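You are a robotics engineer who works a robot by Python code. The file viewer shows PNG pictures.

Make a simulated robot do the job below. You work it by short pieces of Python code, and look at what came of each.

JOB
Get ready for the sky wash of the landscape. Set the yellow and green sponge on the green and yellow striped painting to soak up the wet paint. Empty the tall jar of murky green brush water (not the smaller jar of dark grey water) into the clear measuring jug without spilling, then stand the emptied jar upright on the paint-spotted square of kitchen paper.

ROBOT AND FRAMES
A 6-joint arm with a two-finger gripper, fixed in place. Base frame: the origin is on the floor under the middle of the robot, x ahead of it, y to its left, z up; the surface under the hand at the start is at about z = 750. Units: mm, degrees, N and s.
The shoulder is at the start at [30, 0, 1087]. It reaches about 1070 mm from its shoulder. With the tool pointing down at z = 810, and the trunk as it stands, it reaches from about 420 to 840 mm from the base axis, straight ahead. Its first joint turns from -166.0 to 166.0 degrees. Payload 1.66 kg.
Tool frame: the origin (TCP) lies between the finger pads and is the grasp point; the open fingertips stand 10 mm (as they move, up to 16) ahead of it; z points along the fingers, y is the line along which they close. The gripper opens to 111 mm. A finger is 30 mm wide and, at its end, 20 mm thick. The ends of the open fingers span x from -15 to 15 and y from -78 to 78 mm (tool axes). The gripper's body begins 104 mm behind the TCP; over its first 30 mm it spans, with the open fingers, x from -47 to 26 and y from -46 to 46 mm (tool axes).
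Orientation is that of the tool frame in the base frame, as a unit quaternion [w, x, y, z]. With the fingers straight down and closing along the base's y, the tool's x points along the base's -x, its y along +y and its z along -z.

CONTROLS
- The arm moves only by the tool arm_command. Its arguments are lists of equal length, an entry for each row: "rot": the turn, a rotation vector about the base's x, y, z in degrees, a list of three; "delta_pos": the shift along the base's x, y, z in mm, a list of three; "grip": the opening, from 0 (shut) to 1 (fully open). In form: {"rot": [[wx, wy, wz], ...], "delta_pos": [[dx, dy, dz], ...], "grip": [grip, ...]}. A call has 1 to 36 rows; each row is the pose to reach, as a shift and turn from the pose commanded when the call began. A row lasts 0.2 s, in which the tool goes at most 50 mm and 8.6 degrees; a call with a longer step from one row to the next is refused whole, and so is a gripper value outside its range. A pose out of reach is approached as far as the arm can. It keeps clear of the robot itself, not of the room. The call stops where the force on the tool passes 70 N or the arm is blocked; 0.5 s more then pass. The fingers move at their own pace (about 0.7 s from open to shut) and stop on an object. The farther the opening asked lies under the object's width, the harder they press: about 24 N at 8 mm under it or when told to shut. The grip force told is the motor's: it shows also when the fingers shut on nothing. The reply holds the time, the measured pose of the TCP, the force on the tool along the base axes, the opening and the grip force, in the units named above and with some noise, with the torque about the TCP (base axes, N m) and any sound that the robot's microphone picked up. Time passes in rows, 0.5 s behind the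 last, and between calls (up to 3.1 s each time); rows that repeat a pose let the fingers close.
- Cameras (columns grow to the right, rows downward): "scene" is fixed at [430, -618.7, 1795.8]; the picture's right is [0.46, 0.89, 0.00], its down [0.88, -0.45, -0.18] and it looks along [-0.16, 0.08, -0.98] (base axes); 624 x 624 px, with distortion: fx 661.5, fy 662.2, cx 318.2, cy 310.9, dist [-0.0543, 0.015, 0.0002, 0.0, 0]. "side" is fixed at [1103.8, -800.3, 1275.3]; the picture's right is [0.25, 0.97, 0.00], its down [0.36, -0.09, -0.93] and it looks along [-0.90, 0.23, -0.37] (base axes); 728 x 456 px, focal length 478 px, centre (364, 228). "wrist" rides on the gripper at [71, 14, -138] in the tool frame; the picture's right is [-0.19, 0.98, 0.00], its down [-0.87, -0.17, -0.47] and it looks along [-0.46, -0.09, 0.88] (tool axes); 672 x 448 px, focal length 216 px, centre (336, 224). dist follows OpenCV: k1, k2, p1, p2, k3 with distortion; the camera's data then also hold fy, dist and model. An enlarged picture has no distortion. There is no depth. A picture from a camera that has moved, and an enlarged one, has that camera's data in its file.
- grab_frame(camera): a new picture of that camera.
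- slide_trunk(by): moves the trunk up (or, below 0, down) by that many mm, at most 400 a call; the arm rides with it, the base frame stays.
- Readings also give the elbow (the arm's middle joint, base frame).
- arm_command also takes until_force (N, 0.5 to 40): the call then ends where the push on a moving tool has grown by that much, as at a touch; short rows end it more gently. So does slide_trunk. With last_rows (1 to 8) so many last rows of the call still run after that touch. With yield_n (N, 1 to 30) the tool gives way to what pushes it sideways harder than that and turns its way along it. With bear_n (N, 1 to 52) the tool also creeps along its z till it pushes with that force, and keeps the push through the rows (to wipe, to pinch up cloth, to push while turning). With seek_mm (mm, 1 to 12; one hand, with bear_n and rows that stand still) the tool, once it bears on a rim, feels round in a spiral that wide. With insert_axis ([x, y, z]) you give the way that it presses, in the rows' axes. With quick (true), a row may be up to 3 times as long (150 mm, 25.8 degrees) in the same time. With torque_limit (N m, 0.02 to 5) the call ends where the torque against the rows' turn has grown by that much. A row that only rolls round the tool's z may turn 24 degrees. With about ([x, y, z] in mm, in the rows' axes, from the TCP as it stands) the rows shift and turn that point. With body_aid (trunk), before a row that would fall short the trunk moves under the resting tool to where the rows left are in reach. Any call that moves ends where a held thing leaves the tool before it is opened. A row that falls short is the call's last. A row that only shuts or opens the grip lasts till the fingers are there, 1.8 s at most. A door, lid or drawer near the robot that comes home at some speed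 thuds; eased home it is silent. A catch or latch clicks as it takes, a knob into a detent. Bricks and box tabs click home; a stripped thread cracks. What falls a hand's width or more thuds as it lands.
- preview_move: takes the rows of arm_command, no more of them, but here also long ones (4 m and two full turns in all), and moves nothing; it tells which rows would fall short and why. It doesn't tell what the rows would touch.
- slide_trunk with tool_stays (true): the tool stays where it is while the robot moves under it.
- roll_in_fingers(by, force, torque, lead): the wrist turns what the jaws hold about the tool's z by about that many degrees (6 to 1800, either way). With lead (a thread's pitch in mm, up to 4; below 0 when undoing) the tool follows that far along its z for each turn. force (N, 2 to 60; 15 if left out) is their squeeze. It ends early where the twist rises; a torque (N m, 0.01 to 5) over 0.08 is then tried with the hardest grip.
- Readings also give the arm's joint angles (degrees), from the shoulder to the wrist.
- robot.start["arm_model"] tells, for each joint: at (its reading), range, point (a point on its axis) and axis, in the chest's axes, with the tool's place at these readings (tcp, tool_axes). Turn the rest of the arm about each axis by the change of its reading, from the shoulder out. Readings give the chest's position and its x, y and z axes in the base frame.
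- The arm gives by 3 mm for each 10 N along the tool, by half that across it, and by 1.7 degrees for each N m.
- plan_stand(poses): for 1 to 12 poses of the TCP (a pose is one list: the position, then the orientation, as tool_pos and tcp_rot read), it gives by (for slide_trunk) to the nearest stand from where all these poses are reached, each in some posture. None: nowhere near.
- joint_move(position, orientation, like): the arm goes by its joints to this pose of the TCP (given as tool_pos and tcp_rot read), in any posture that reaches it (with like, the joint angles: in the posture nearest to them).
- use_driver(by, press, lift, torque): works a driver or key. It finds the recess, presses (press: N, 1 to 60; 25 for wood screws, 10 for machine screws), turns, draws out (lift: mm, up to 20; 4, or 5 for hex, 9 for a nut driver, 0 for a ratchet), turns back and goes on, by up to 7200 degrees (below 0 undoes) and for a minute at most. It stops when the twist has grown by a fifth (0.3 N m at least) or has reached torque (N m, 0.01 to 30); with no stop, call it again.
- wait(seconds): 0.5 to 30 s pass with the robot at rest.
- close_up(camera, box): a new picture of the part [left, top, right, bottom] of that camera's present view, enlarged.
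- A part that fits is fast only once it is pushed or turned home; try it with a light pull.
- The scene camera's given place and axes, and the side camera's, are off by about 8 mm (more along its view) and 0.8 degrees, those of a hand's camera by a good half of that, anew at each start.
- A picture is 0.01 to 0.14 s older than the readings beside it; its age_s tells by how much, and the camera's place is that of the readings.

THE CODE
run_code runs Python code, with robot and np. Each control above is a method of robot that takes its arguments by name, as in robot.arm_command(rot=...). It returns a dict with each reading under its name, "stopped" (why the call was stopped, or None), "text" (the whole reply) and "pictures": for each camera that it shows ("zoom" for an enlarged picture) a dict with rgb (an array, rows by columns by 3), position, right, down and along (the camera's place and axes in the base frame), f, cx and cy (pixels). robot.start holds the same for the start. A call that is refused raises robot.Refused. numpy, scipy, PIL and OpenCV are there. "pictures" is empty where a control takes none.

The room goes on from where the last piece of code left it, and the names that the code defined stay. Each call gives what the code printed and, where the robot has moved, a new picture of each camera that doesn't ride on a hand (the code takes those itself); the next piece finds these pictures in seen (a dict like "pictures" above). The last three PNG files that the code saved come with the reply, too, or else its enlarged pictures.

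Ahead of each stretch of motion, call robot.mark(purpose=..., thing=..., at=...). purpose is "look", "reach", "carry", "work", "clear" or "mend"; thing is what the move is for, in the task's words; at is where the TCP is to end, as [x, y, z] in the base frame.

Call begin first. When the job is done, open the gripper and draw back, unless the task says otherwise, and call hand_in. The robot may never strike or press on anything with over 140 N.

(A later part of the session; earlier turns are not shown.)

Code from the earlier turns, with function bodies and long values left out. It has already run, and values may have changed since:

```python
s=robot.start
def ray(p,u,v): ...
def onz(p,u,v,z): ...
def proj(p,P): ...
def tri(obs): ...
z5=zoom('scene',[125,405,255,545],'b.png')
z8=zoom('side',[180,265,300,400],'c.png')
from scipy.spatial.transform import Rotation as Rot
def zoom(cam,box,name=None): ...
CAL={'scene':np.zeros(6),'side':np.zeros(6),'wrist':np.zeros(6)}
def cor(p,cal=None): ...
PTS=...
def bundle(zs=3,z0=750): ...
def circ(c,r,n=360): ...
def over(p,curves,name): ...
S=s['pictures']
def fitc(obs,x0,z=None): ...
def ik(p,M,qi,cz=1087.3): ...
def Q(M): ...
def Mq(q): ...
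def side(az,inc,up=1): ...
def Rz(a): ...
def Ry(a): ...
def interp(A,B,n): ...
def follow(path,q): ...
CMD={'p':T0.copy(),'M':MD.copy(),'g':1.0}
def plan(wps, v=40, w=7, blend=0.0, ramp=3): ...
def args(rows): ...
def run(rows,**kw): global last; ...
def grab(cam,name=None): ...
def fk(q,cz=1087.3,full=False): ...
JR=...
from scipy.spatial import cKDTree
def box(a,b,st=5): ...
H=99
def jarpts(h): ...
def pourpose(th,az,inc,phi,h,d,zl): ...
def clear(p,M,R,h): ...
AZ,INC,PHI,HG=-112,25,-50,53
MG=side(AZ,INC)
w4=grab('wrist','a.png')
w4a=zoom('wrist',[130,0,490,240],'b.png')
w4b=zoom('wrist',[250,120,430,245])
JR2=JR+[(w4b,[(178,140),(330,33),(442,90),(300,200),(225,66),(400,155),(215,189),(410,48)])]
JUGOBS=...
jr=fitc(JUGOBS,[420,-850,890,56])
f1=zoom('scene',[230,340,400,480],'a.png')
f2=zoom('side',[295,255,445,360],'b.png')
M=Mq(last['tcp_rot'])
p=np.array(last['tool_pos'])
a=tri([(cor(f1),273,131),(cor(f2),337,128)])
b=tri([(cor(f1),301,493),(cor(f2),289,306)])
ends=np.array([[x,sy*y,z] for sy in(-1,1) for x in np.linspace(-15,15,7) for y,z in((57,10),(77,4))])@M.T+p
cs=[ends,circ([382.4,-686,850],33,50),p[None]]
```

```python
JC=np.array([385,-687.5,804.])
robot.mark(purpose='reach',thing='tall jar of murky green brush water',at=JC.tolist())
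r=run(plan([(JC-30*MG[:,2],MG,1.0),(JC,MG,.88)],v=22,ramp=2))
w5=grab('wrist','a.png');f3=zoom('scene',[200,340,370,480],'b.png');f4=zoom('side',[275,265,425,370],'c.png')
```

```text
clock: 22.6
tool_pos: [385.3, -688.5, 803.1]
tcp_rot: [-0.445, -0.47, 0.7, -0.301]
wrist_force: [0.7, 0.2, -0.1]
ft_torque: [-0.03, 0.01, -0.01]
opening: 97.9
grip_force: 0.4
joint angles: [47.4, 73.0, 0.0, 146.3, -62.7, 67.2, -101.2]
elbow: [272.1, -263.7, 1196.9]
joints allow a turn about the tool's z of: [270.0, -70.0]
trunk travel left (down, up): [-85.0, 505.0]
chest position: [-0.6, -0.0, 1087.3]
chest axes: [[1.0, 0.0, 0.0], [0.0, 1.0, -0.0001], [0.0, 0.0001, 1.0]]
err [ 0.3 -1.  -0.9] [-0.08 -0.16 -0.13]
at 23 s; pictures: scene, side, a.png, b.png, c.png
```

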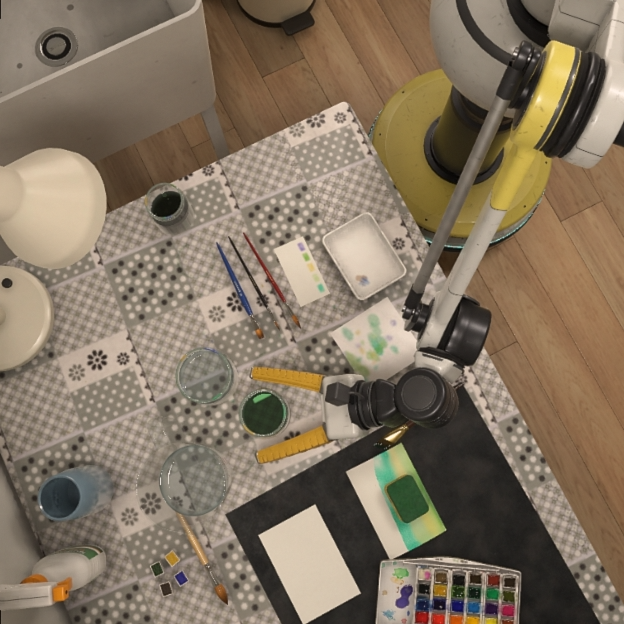

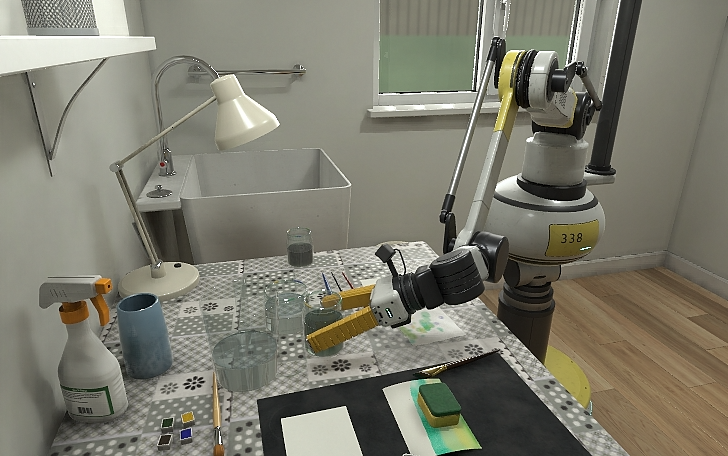

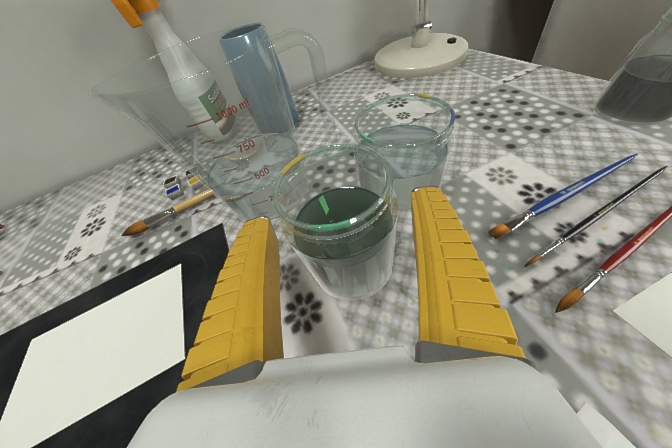

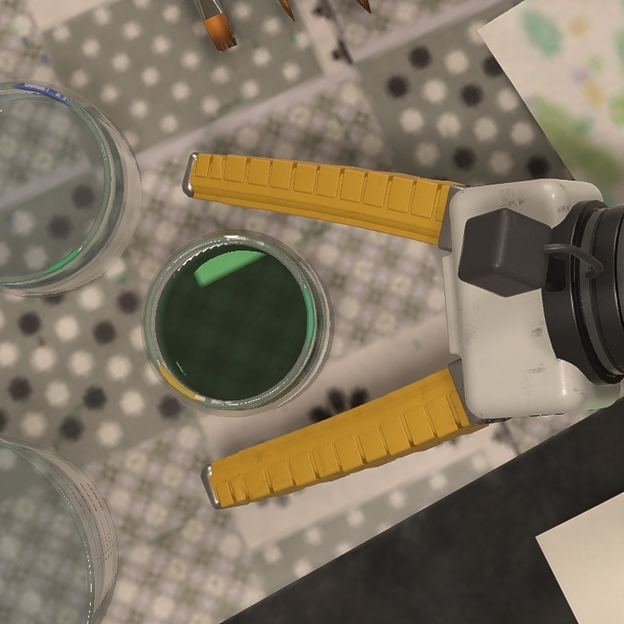

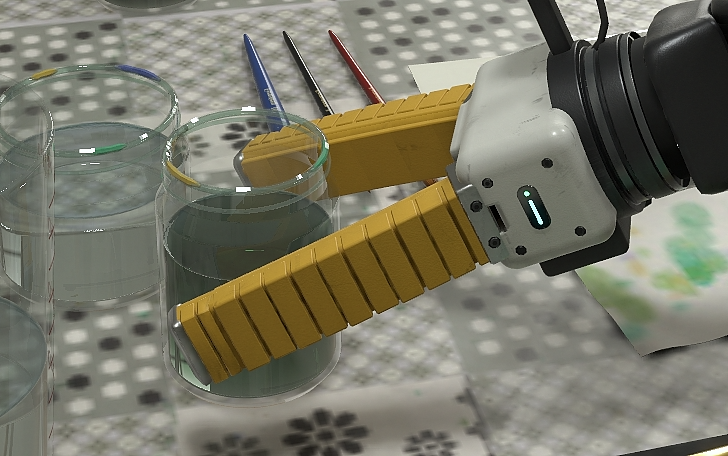

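```python
fh=np.array([np.cos(np.radians(AZ)),np.sin(np.radians(AZ)),0])
JC=JC+3*fh
r=run([(JC,MG,.78),(JC,MG,.68),(JC,MG,.45)])
w5=grab('wrist','a.png');f3=zoom('scene',[200,340,370,480],'b.png');f4=zoom('side',[275,265,425,370],'c.png')
```

```text
clock: 23.9
tool_pos: [384.2, -691.0, 802.2]
tcp_rot: [-0.446, -0.471, 0.7, -0.3]
wrist_force: [0.1, 0.7, 0.4]
mean force: [-0.15, 0.17, -0.23]
ft_torque: [0.09, 0.09, 0.01]
opening: 72.1
grip_force: 22.7
joint angles: [47.6, 73.2, 0.0, 146.1, -62.7, 67.0, -101.4]
elbow: [271.4, -265.0, 1194.9]
joints allow a turn about the tool's z of: [270.0, -70.0]
trunk travel left (down, up): [-85.0, 505.0]
chest position: [-0.6, -0.1, 1087.3]
chest axes: [[1.0, 0.0, 0.0], [0.0, 1.0, 0.0], [0.0, 0.0, 1.0]]
err [ 0.3 -0.7 -1.8] [ 0.    0.01 -0.13]
at 24 s; pictures: scene, side, a.png, b.png, c.png
```

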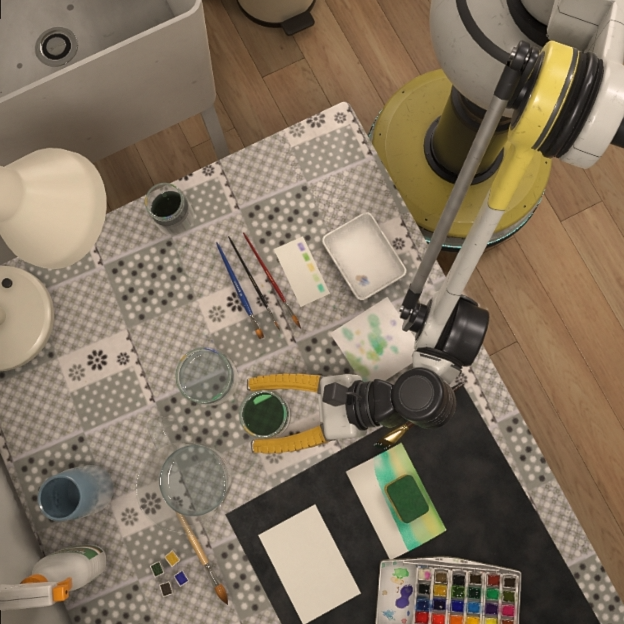

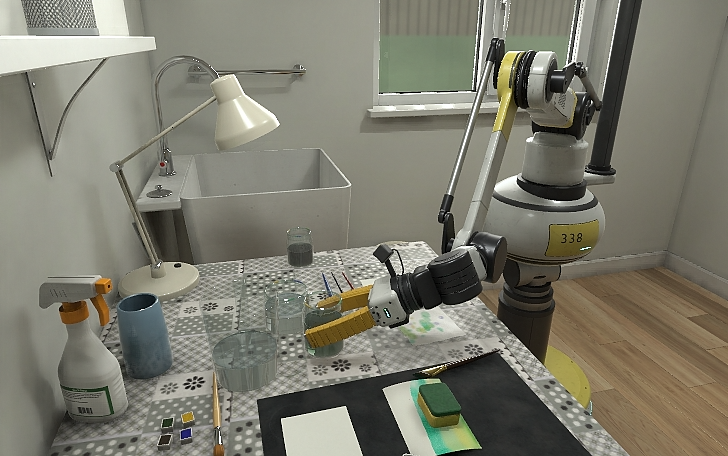

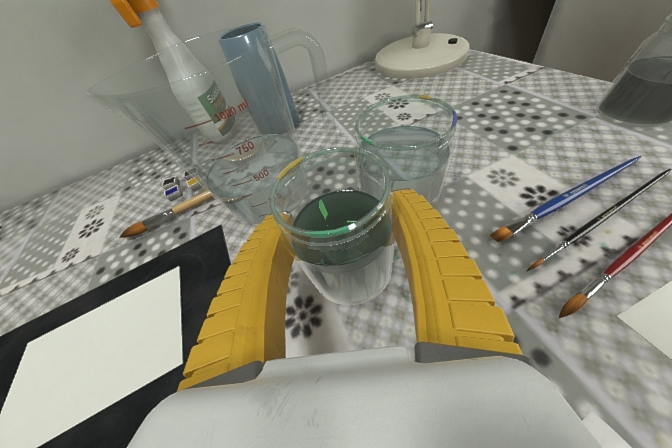

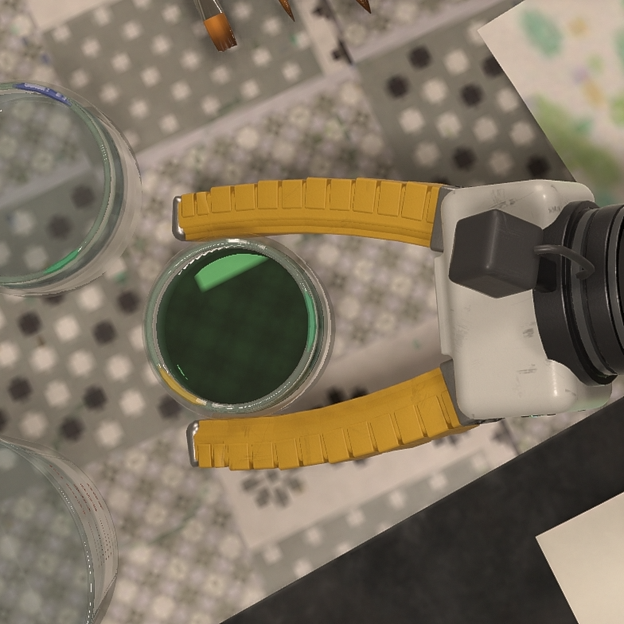

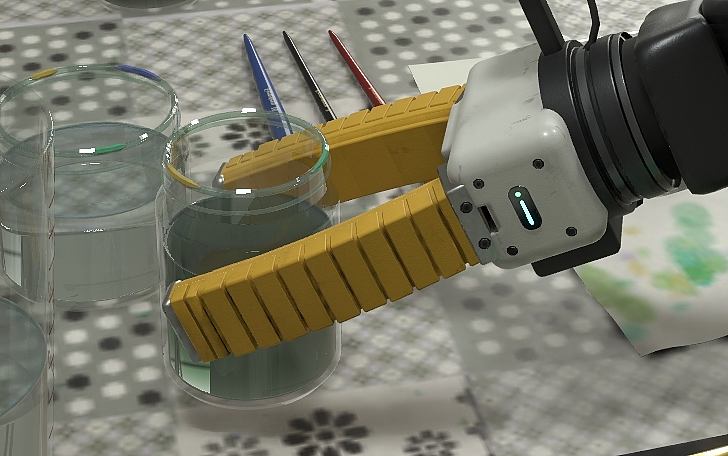

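```python
JUG=np.array([426,-823.5,896.5]);HG=51.5;OFF=-4*fh
jugpts=np.vstack([circ([JUG[0],JUG[1],z],50+9.5*(z-751)/144,120) for z in np.arange(JUG[2],751,-4)]+[[[JUG[0]+x,JUG[1]+y,JUG[2]] for x in range(58,76,3) for y in np.linspace(-1,1,7)*(80-x)]]+[[[JUG[0]-x,JUG[1]+y,z] for x in range(58,104,4) for y in(-12,0,12) for z in range(780,890,4)]])
tree=cKDTree(jugpts)
GR=np.vstack([box([-15,35,-70],[15,61,18]),box([-15,-61,-70],[15,-35,18]),box([-17,-56,-104],[17,56,-60]),box([-47,-46,-190],[30,46,-104],8),box([50,-8,-165],[95,36,-118],8),box([-55,-55,-305],[55,55,-195],12)])
JT=(np.vstack([circ([0,0,z-HG],36.5 if z<84 else 33.5,48) for z in np.linspace(0,H,26)])+OFF)@MG
ALL=np.vstack([GR,JT])
def clr(p,M): return tree.query(ALL@M.T+p,distance_upper_bound=99)[0].min()
psi=np.radians(AZ+PHI);FP=np.array([np.cos(psi),np.sin(psi),0]);AXP=np.cross([0,0,1],FP)
LIP=MG.T@(32*FP+[0,0,H-HG]+OFF)
TH=[0,35,45,55,65,75,90,105,120,135]
ZL=[125,92,76,64,57,51,39,26,19,17]
DD=[18,18,18,19,20,21,21,19,15,12]
def pp(th):
    from scipy.interpolate import PchipInterpolator as PI
    M=Rot.from_rotvec(AXP*np.radians(th)).as_matrix()@MG
    return JUG+[0,0,float(PI(TH,ZL)(th))]-float(PI(TH,DD)(th))*FP-M@LIP,M
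print([(t,round(clr(*pp(t)))) for t in range(35,136,10)])
p35,M35=pp(35);print(p35)
M10=pp(10)[1]
rows=plan([(JC+[0,0,50],MG,None),([415,-700,950],MG,None),([455,-765,990],M10,None),(p35,M35,None)],v=24,w=4,blend=1.0,ramp=4)
print(len(rows),[round(min(99,clr(p,M))) for p,M,g in rows])
pv=robot.preview_move(**args(rows+[(*pp(t),.45) for t in range(45,136,10)]));print(pv['text'])
if 'every row is in reach' in pv['text'] and min(clr(p,M) for p,M,g in rows)>11:
    robot.mark(purpose='carry',thing='tall jar of murky green brush water',at=p35.round().tolist())
    r=run(rows)
    w6=grab('wrist','a.png');f5=zoom('scene',[105,400,305,600],'b.png');f6=zoom('side',[165,200,405,400],'c.png')
```

```text
[(35, 10), (45, 11), (55, 8), (65, 9), (75, 10), (85, 8), (95, 10), (105, 12), (115, 14), (125, 18), (135, 15)]
[ 492.90415794 -804.9833885   966.46997255]
21 [35, 35, 34, 32, 30, 28, 35, 31, 22, 17, 24, 29, 31, 29, 25, 20, 16, 13, 11, 10, 10]
every row is in reach
at 24 s; pictures: scene, side
```

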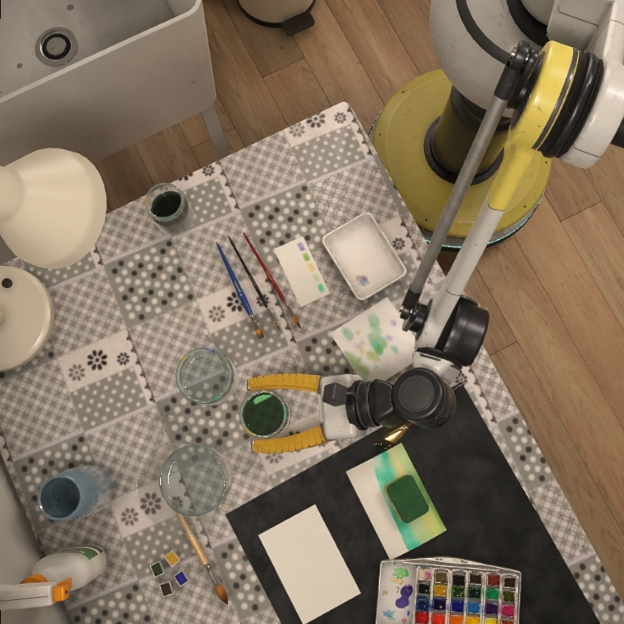

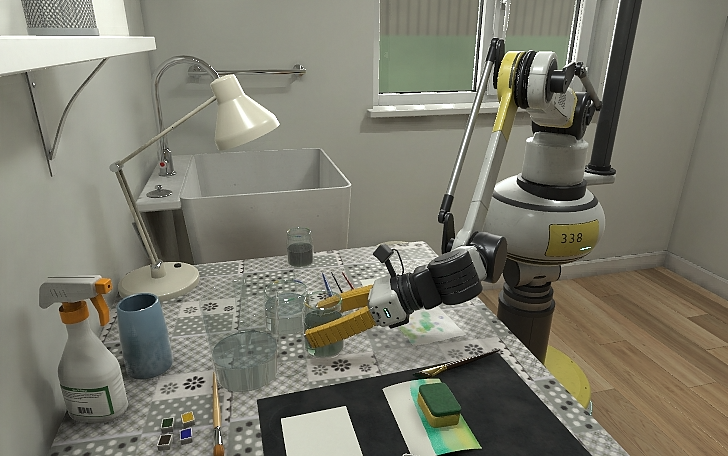

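```python
ZL=[125,97,80,69,61,55,43,28,20,18]
print([(t,round(clr(*pp(t)))) for t in range(35,136,10)])
p35,M35=pp(35)
rows=plan([(JC+[0,0,50],MG,None),([415,-700,953],MG,None),([455,-765,990],M10,None),(p35,M35,None)],v=22,w=4,blend=1.0,ramp=4)
print(min(clr(p,M) for p,M,g in rows))
robot.mark(purpose='carry',thing='tall jar of murky green brush water',at=p35.round().tolist())
r=run(rows)
w6=grab('wrist','a.png');f5=zoom('scene',[105,400,305,600]);f6=zoom('side',[165,200,405,400])
def show(p_,name):
    M=Mq(last['tcp_rot']);p=np.array(last['tool_pos'])
    cs=[(circ(OFF+[0,0,H-HG],33,30)@MG)@M.T+p,(circ(OFF+[0,0,-HG],35,30)@MG)@M.T+p,circ(JUG,59.5,50)]
    over(p_,[c+[-3.5,1,0] for c in cs],name)
show(f5,'b.png');show(f6,'c.png')
```

```text
[(35, 14), (45, 15), (55, 12), (65, 13), (75, 14), (85, 12), (95, 13), (105, 13), (115, 15), (125, 19), (135, 15)]
14.372507454533395
clock: 28.8
tool_pos: [492.8, -804.5, 970.5]
tcp_rot: [-0.182, -0.404, 0.823, -0.356]
wrist_force: [-0.7, 0.4, -3.2]
ft_torque: [0.03, 0.07, -0.02]
opening: 72.1
grip_force: 22.6
joint angles: [53.2, 66.7, 0.0, 106.0, -33.5, 54.6, -94.5]
elbow: [234.5, -274.7, 1235.2]
joints allow a turn about the tool's z of: [260.0, -70.0]
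trunk travel left (down, up): [-85.0, 505.0]
chest position: [-0.4, -0.3, 1087.3]
chest axes: [[1.0, 0.0, -0.0003], [0.0, 1.0, 0.0002], [0.0003, -0.0002, 1.0]]
err [-0.1  0.5 -1. ] [ 0.01  0.04 -0.21]
at 29 s; pictures: scene, side, a.png, b.png, c.png
```

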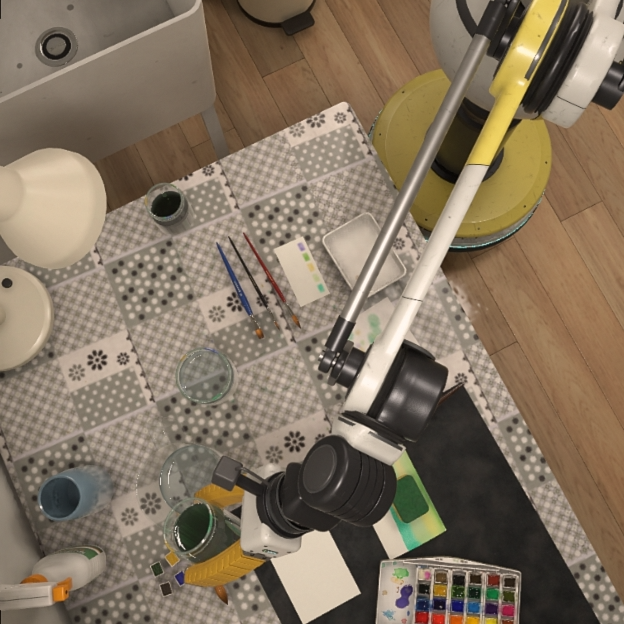

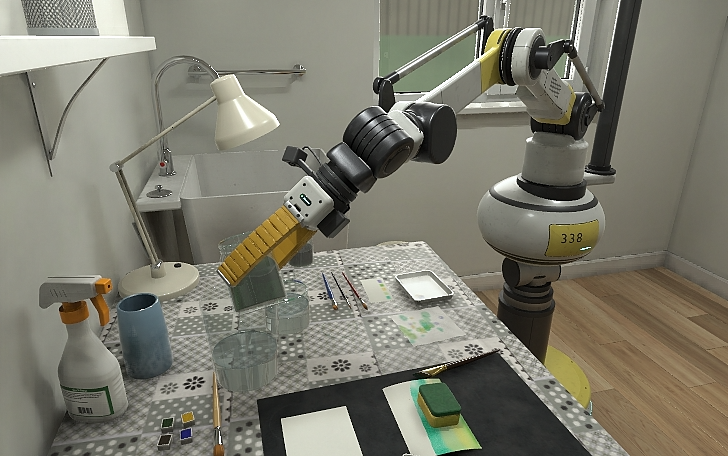

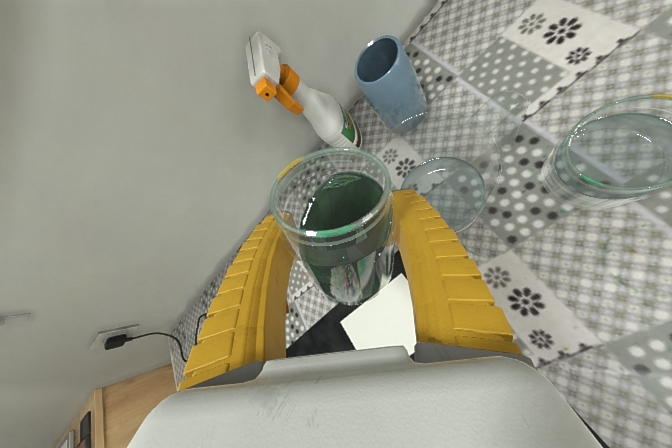

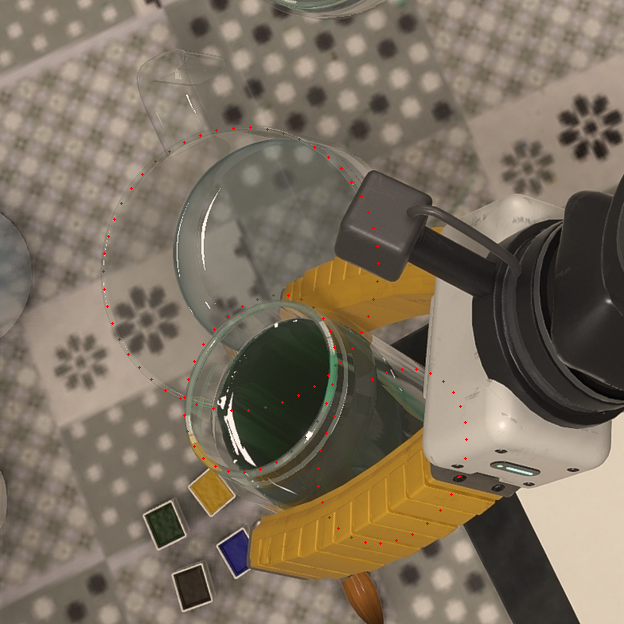

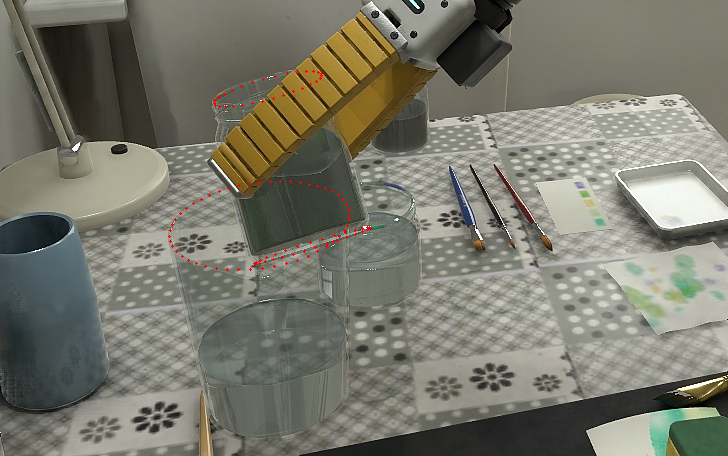

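```python
for t in(90,110,130):
    p,M=pp(t);X=ALL@M.T+p;print(t,X[X[:,2].argmin()].round(),(p-250*M[:,2]).round())
ths=list(np.cumsum([35,1.5,2.5,3,3,2.5,2])[1:]);ths+=list(np.linspace(ths[-1],100,31)[1:])
rows=[(*pp(t),.45) for t in ths];print(len(rows))
robot.mark(purpose='work',thing='pour the murky green brush water into the clear measuring jug',at=pp(128)[0].round().tolist())
r=run(rows)
w7=grab('wrist','a.png');f5=zoom('scene',[105,400,305,600],'b.png');f6=zoom('side',[165,200,405,400],'c.png')
```

```text
90 [ 480. -786.  908.] [ 338. -673. 1115.]
110 [ 485. -785.  905.] [ 281. -691. 1066.]
130 [ 324. -782.  892.] [ 236. -706. 1012.]
36
clock: 36.6
tool_pos: [485.6, -808.0, 966.6]
tcp_rot: [0.334, -0.19, 0.846, -0.369]
wrist_force: [0.6, -0.2, -2.6]
ft_torque: [0.01, 0.01, 0.01]
opening: 72.1
grip_force: 23.0
joint angles: [67.8, 63.2, 0.0, 118.3, 42.8, 43.4, -112.3]
elbow: [155.4, -310.0, 1259.9]
joints allow a turn about the tool's z of: [280.0, -60.0]
trunk travel left (down, up): [-85.0, 505.0]
chest position: [-0.4, -0.2, 1087.3]
chest axes: [[1.0, 0.0, -0.0002], [0.0, 1.0, 0.0001], [0.0002, -0.0001, 1.0]]
err [ 0.1 -0.6  0.4] [0.23 0.17 0.06]
at 37 s; pictures: scene, side, a.png, b.png, c.png
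```

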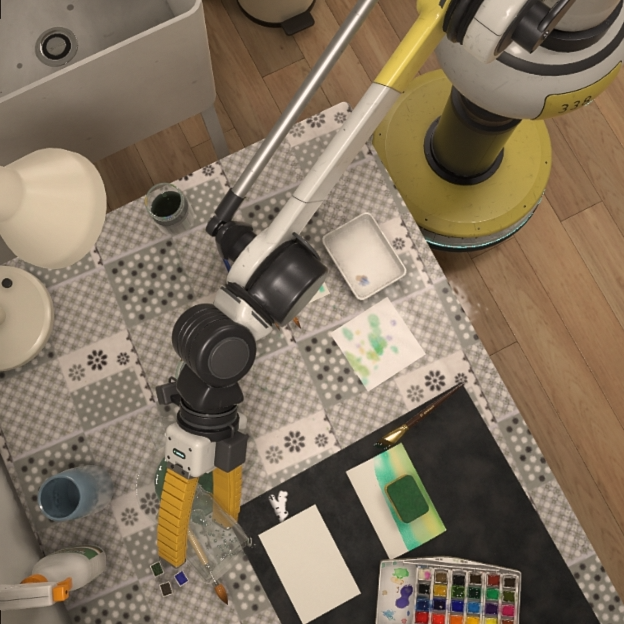

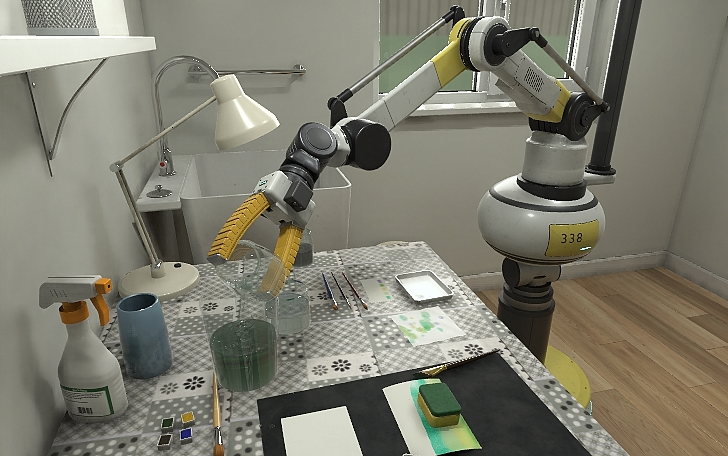

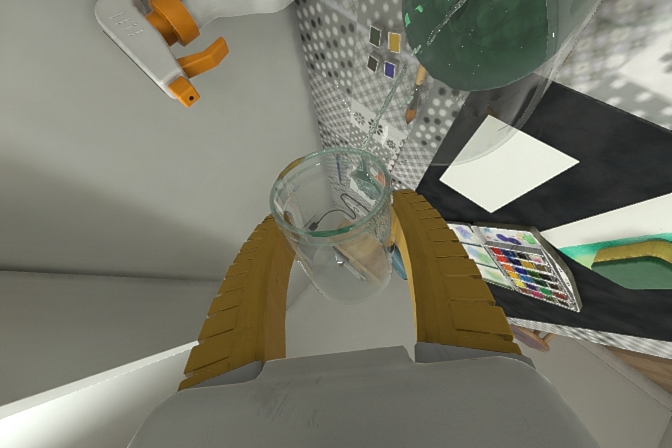

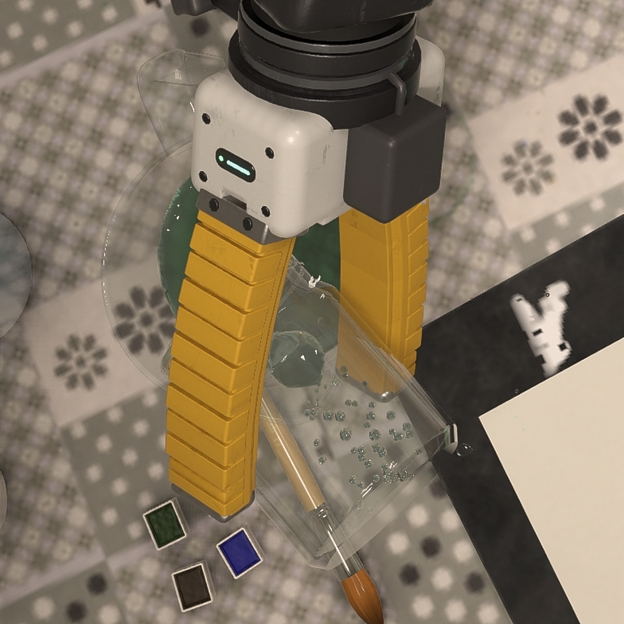

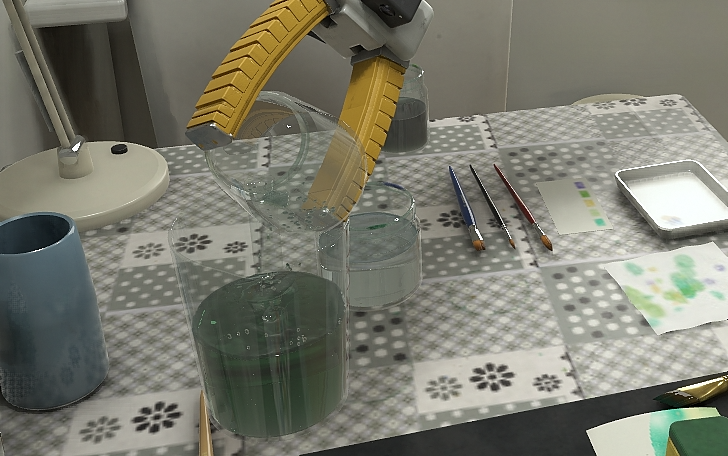

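```python
g1=zoom('scene',[220,470,324,574],'a.png');g2=zoom('side',[235,370,355,445],'b.png');g3=zoom('wrist',[430,40,590,150],'c.png')
print(onz(cor(f5),545,325,752),onz(cor(f5),463,447,752))
```

```text
[ 515.13336846 -730.37998694  752.        ] [ 549.26920334 -792.43094295  752.        ]
at 40 s; pictures: a.png, b.png, c.png
```

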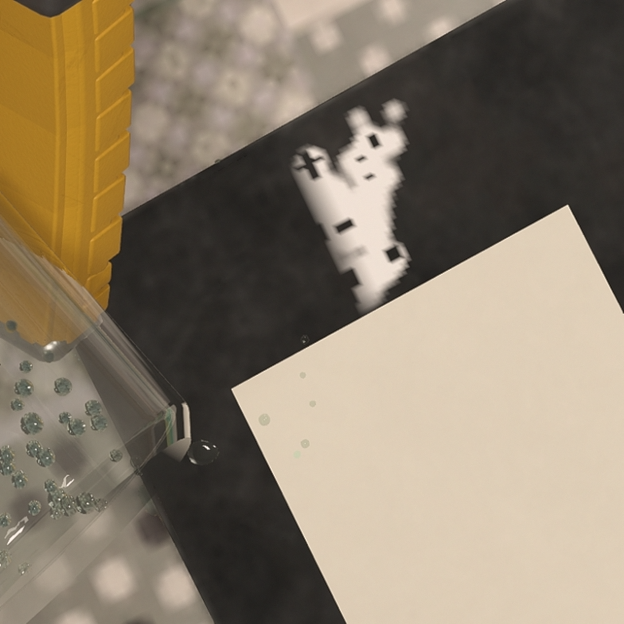

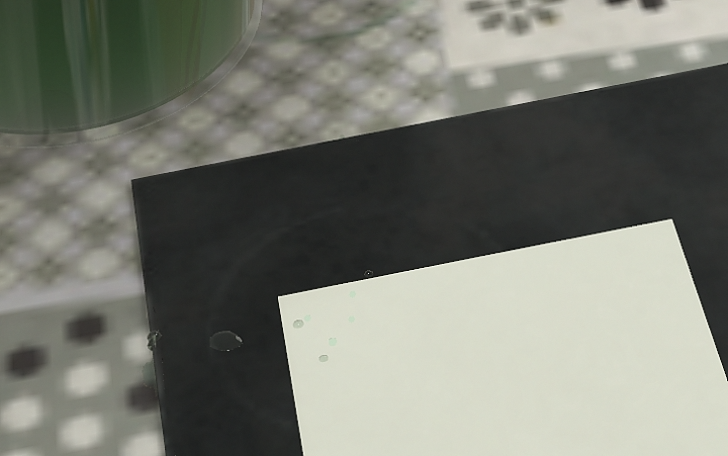

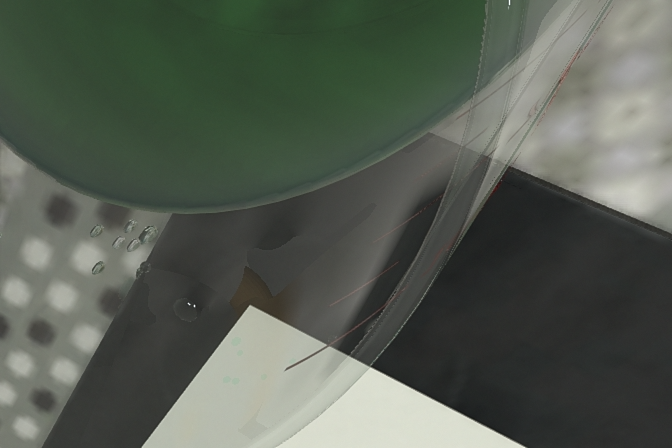

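```python
ths=[101.5,104,107.5,111.5,115.5,119.5,123,125.5,127]+[127]*6
r=run([(*pp(t),.45) for t in ths])
w7=zoom('wrist',[220,90,490,310],'a.png');f5=zoom('scene',[105,400,305,600],'b.png');f6=zoom('side',[165,200,405,400],'c.png')
```

```text
clock: 46.6
tool_pos: [457.5, -816.1, 967.2]
tcp_rot: [0.526, -0.078, 0.775, -0.342]
wrist_force: [-0.6, 0.0, -1.8]
mean force: [-0.07, 0.14, -2.11]
ft_torque: [-0.02, 0.05, -0.02]
opening: 72.1
grip_force: 22.8
joint angles: [73.3, 69.7, 0.0, 124.8, 73.2, 47.2, -117.2]
elbow: [131.5, -333.7, 1217.3]
joints allow a turn about the tool's z of: [290.0, -50.0]
trunk travel left (down, up): [-85.0, 505.0]
chest position: [-0.5, -0.3, 1087.3]
chest axes: [[1.0, 0.0, -0.0001], [0.0, 1.0, 0.0002], [0.0001, -0.0002, 1.0]]
err [-1.5 -0.1 -0.1] [ 0.03  0.12 -0.02]
at 47 s; pictures: scene, side, a.png, b.png, c.png
```

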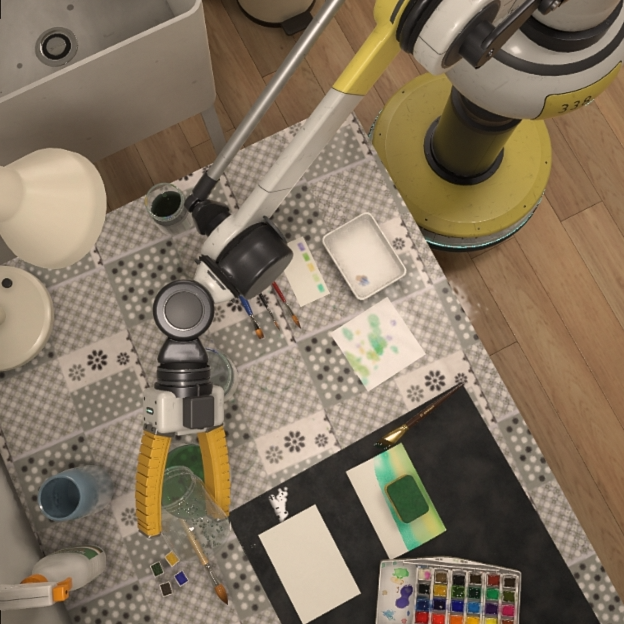

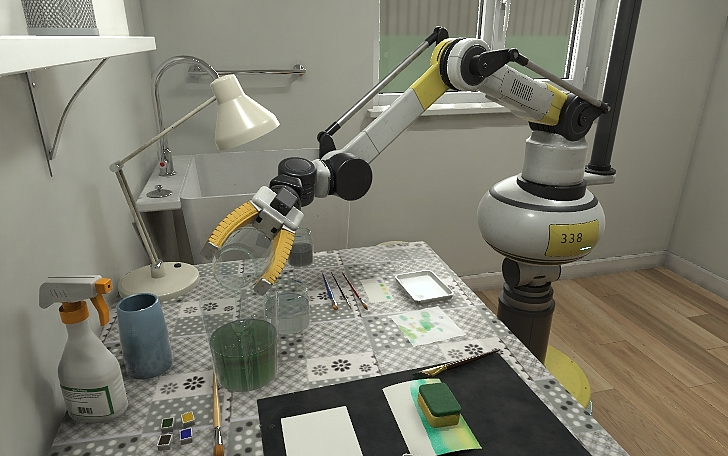

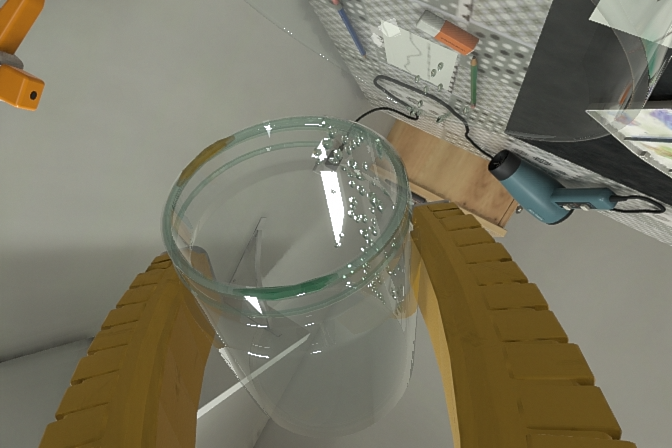

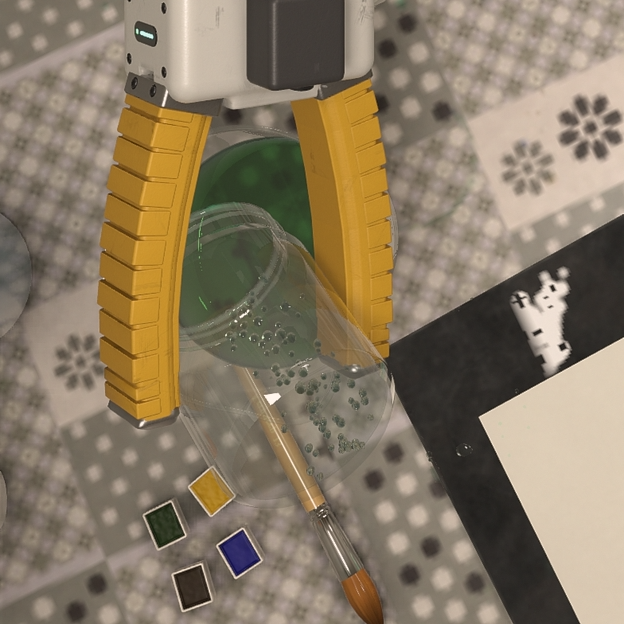

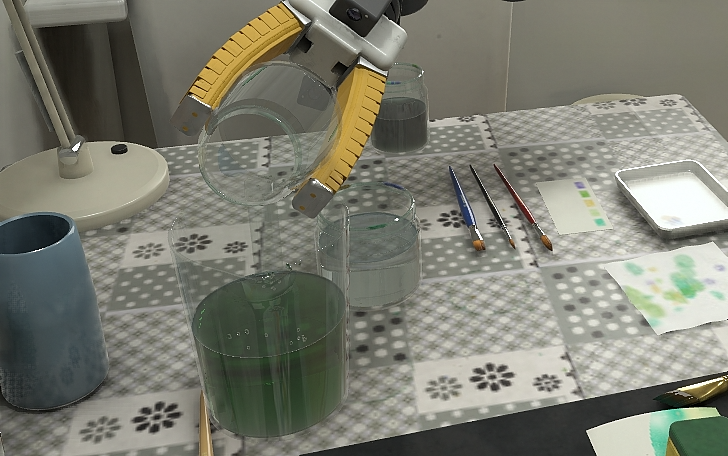

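```python
print('level before',fitc([(z5,[(178,340),(335,177),(325,491),(230,215),(215,445),(420,460)]),(z8,[(271,305),(390,223),(490,270),(350,350),(300,255),(450,326)])],[420,-820,800,52]))
print('level after',fitc([(f5,[(200,183),(270,137),(290,368),(230,350)]),(f6,[(191,325),(275,270),(348,302),(262,357),(215,290),(320,338)])],[420,-820,820,52]))
PAPER=np.array([365,-480.5]);AZ2=-128
MF=side(AZ2,INC);PF=np.r_[PAPER,803.5]-Rz(AZ2-AZ)@OFF
wps=[(pp(t)[0]+[0,0,dz],pp(t)[1],None) for t,dz in((110,4),(90,8),(70,12),(50,14))]
wps+=[([470,-745,985],Rz(-3)@pp(18)[1],None),([415,-610,930],Rz(-9)@MG,None),(PF+[0,0,60],MF,None),(PF+[0,0,12],MF,None)]
rows=plan(wps,v=34,w=6.5,blend=.8,ramp=3)
print(len(rows),[round(min(99,clr(p,M))) for p,M,g in rows])
print(follow([x[:2] for x in rows],np.array(last['joint angles']))[::3].round())
print(robot.preview_move(**args(rows[:34]+[(PF-[0,0,6],MF,.45),(PF-70*MF[:,2]+[0,0,15],MF,.45)]))['text'])
```

```text
level before (array([ 421.9, -822.6,  800.4,   51.5]), array([-0.2, -0.5, -0.3,  0.8,  0.9,  0.1, -0.3, -0.3,  0.3, -0.5, -0.5,  0.1]))
level after (array([ 423.2, -820.7,  825.2,   52.1]), array([-3.6,  1.2,  0.8, -4. ,  3.8,  0.5,  0.3,  1. ,  1.4, -0.7]))
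31 [20, 19, 18, 17, 17, 17, 19, 20, 22, 24, 26, 26, 26, 28, 29, 28, 28, 29, 31, 38, 56, 81, 99, 99, 99, 99, 99, 99, 99, 99, 99]
[[  73.   69.    0.  124.   72.   47. -117.    0.]
 [  70.   65.    0.  121.   56.   45. -115.    0.]
 [  66.   61.    0.  116.   33.   43. -110.    0.]
 [  61.   60.    0.  111.    9.   43. -102.    0.]
 [  57.   62.    0.  108.  -14.   48.  -96.    0.]
 [  52.   61.    0.  110.  -34.   56.  -92.    0.]
 [  47.   60.    0.  116.  -50.   66.  -92.    0.]
 [  42.   57.    0.  130.  -60.   77.  -93.    0.]
 [  38.   57.    0.  143.  -65.   86.  -92.    0.]
 [  33.   60.    0.  155.  -65.   94.  -88.    0.]
 [  33.   65.    0.  159.  -65.   95.  -88.    0.]]
every row is in reach
at 47 s; pictures: scene, side
```

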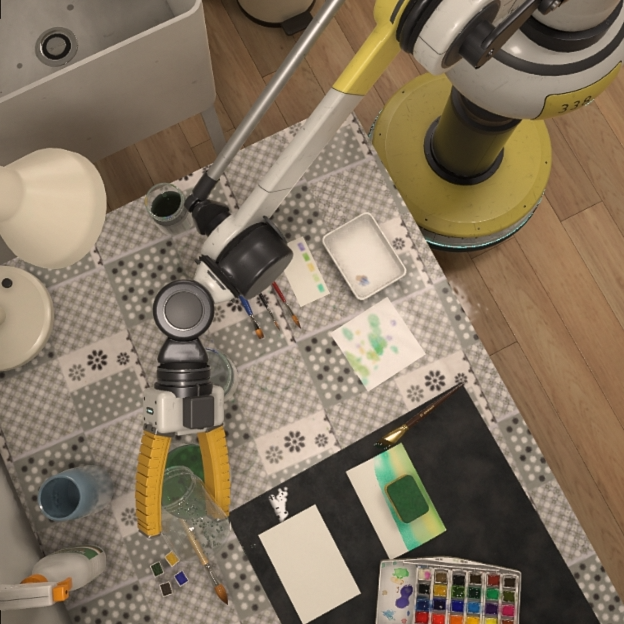

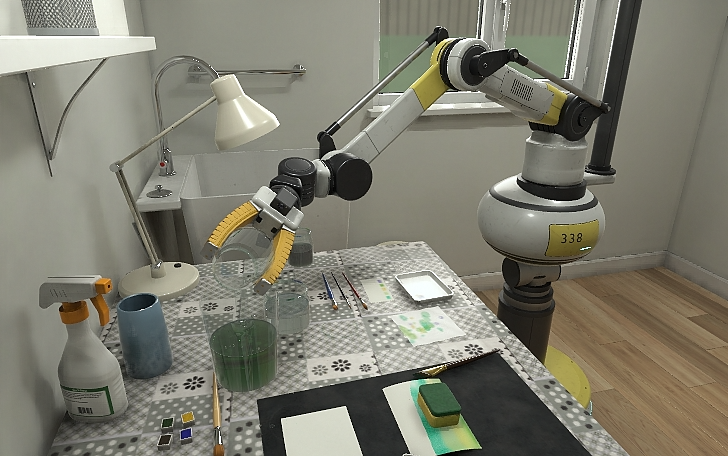

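```python
robot.mark(purpose='carry',thing='emptied jar onto the paint-spotted kitchen paper',at=PF.round().tolist())
r=run(rows)
w8=grab('wrist','a.png');f5=zoom('scene',[300,265,460,425],'b.png');f6=zoom('side',[350,255,510,365],'c.png')
```

```text
clock: 53.7
tool_pos: [362.2, -483.0, 814.9]
tcp_rot: [-0.484, -0.369, 0.758, -0.237]
wrist_force: [-0.1, -0.1, -3.0]
ft_torque: [-0.02, 0.03, 0.0]
opening: 72.1
grip_force: 22.8
joint angles: [32.8, 65.4, 0.0, 159.5, -65.1, 94.6, -87.7]
elbow: [315.2, -184.9, 1240.5]
joints allow a turn about the tool's z of: [260.0, -80.0]
trunk travel left (down, up): [-85.0, 505.0]
chest position: [-0.6, -0.2, 1087.3]
chest axes: [[1.0, 0.0, 0.0], [0.0, 1.0, 0.0001], [0.0, -0.0001, 1.0]]
err [-0.3  0.7 -0.6] [-0.21  0.01 -0.01]
at 54 s; pictures: scene, side, a.png, b.png, c.png
```

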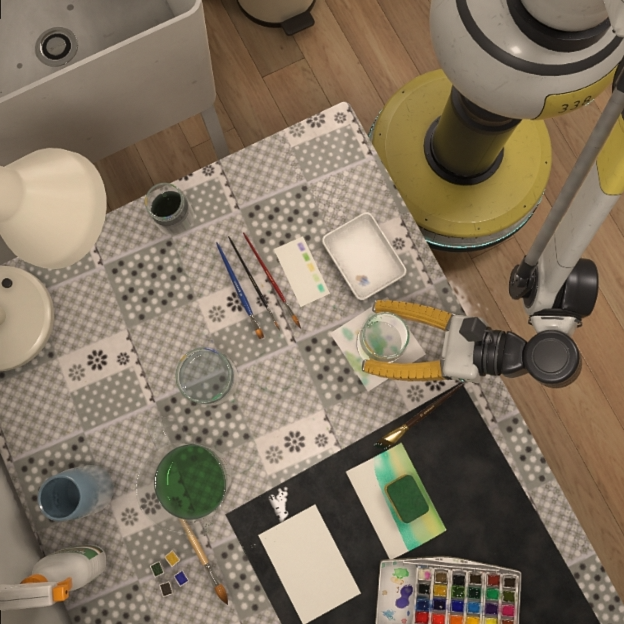

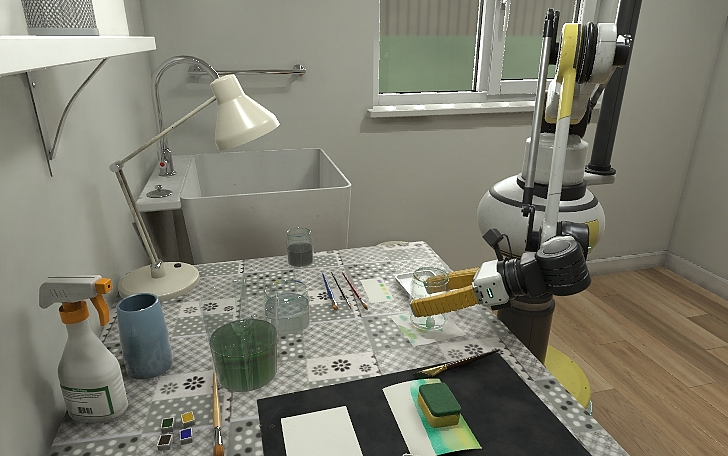

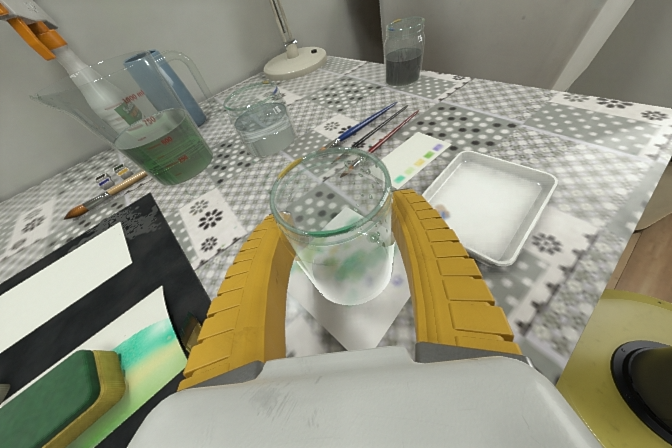

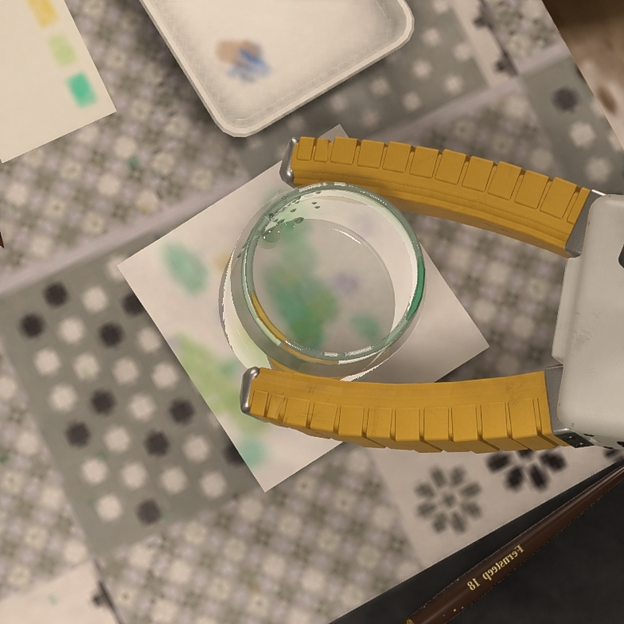

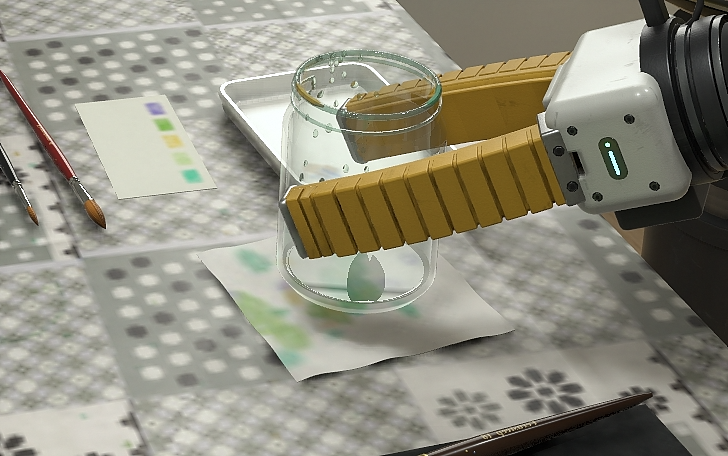

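```python
r=run(plan([(PF-[0,0,5],MF,None)],v=2.2,ramp=0),until_force=3)
w9=zoom('wrist',[60,160,240,280],'a.png');f6=zoom('side',[350,255,510,365],'c.png')
```

```text
clock: 55.7
tool_pos: [363.6, -483.7, 803.5]
tcp_rot: [-0.483, -0.369, 0.757, -0.237]
wrist_force: [0.1, 0.0, 1.3]
ft_torque: [0.02, -0.01, 0.02]
opening: 72.1
grip_force: 22.6
joint angles: [32.9, 66.9, 0.0, 160.2, -65.0, 94.5, -87.8]
elbow: [319.2, -187.9, 1234.7]
joints allow a turn about the tool's z of: [260.0, -80.0]
trunk travel left (down, up): [-85.0, 505.0]
chest position: [-0.6, -0.1, 1087.3]
chest axes: [[1.0, 0.0, 0.0], [0.0, 1.0, 0.0], [0.0, 0.0, 1.0]]
stopped in row 8: the force on the tool changed by as much as was asked; the commanded pose now lies on the row's line, as far along as the tool got
err [0. 0. 0.] [0. 0. 0.]
at 56 s; pictures: scene, side, a.png, c.png
```

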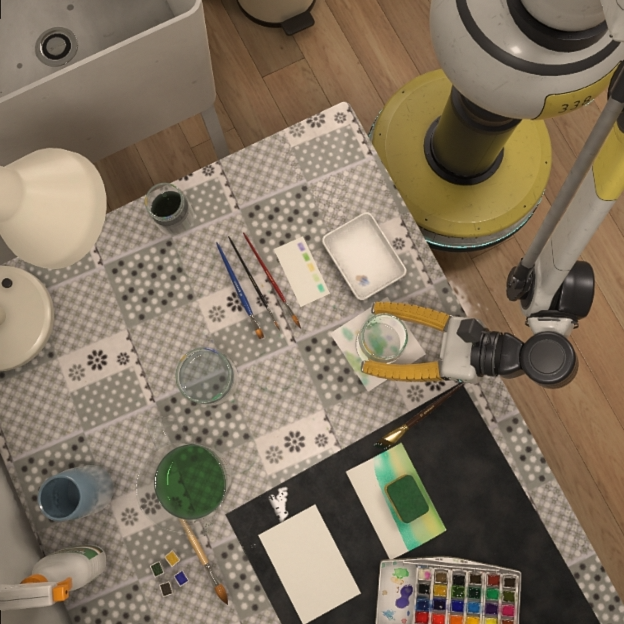

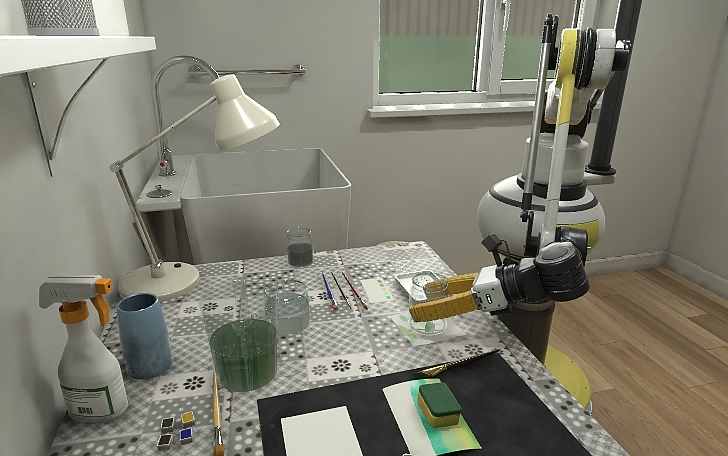

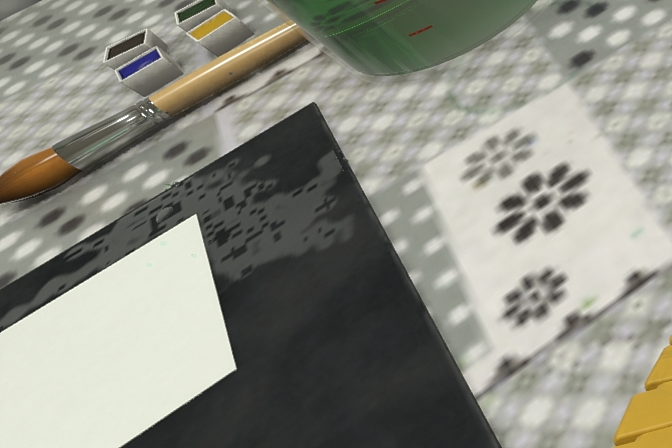

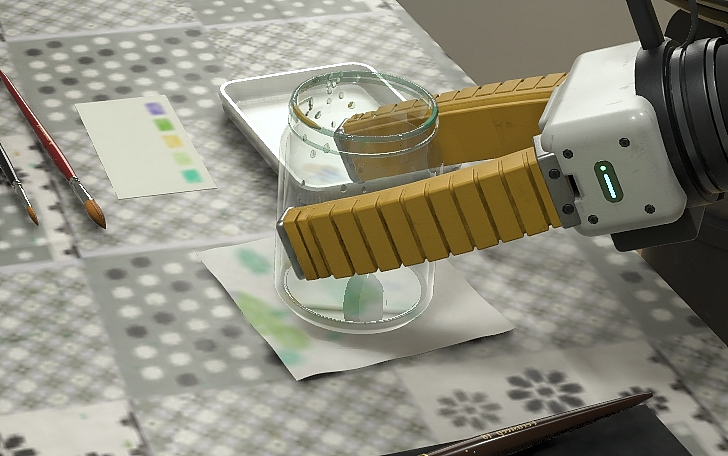

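```python
p=CMD['p'].copy();M=CMD['M']
end=p-85*M[:,2]+[0,0,80]
robot.mark(purpose='clear',thing='emptied jar',at=end.round().tolist())
CMD['g']=1.0
rows=[(p,M,1.0)]+plan([(p-65*M[:,2]+[0,0,8],M,1.0),(end,M,1.0)],v=26,blend=.6)
pv=robot.preview_move(**args(rows));print(pv['text'])
if 'every row is in reach' in pv['text']: r=run(rows)
zoom('scene',[290,280,490,570],'a.png');zoom('side',[190,255,510,456],'b.png');zoom('scene',[140,430,330,620],'c.png');
```

```text
every row is in reach
clock: 58.6
tool_pos: [409.0, -422.4, 919.5]
tcp_rot: [-0.483, -0.369, 0.758, -0.236]
wrist_force: [-0.1, -0.3, -0.3]
ft_torque: [0.02, 0.0, 0.0]
opening: 110.3
grip_force: 0.1
joint angles: [25.2, 51.4, 0.0, 148.7, -64.5, 101.5, -84.4]
elbow: [294.7, -124.2, 1320.0]
joints allow a turn about the tool's z of: [250.0, -80.0]
trunk travel left (down, up): [-85.0, 505.0]
chest position: [-0.5, -0.1, 1087.3]
chest axes: [[1.0, 0.0, -0.0001], [0.0, 1.0, 0.0], [0.0001, 0.0, 1.0]]
err [-2.   0.4  0.3] [ 0.11 -0.01 -0.1 ]
at 59 s; pictures: scene, side, a.png, b.png, c.png
```

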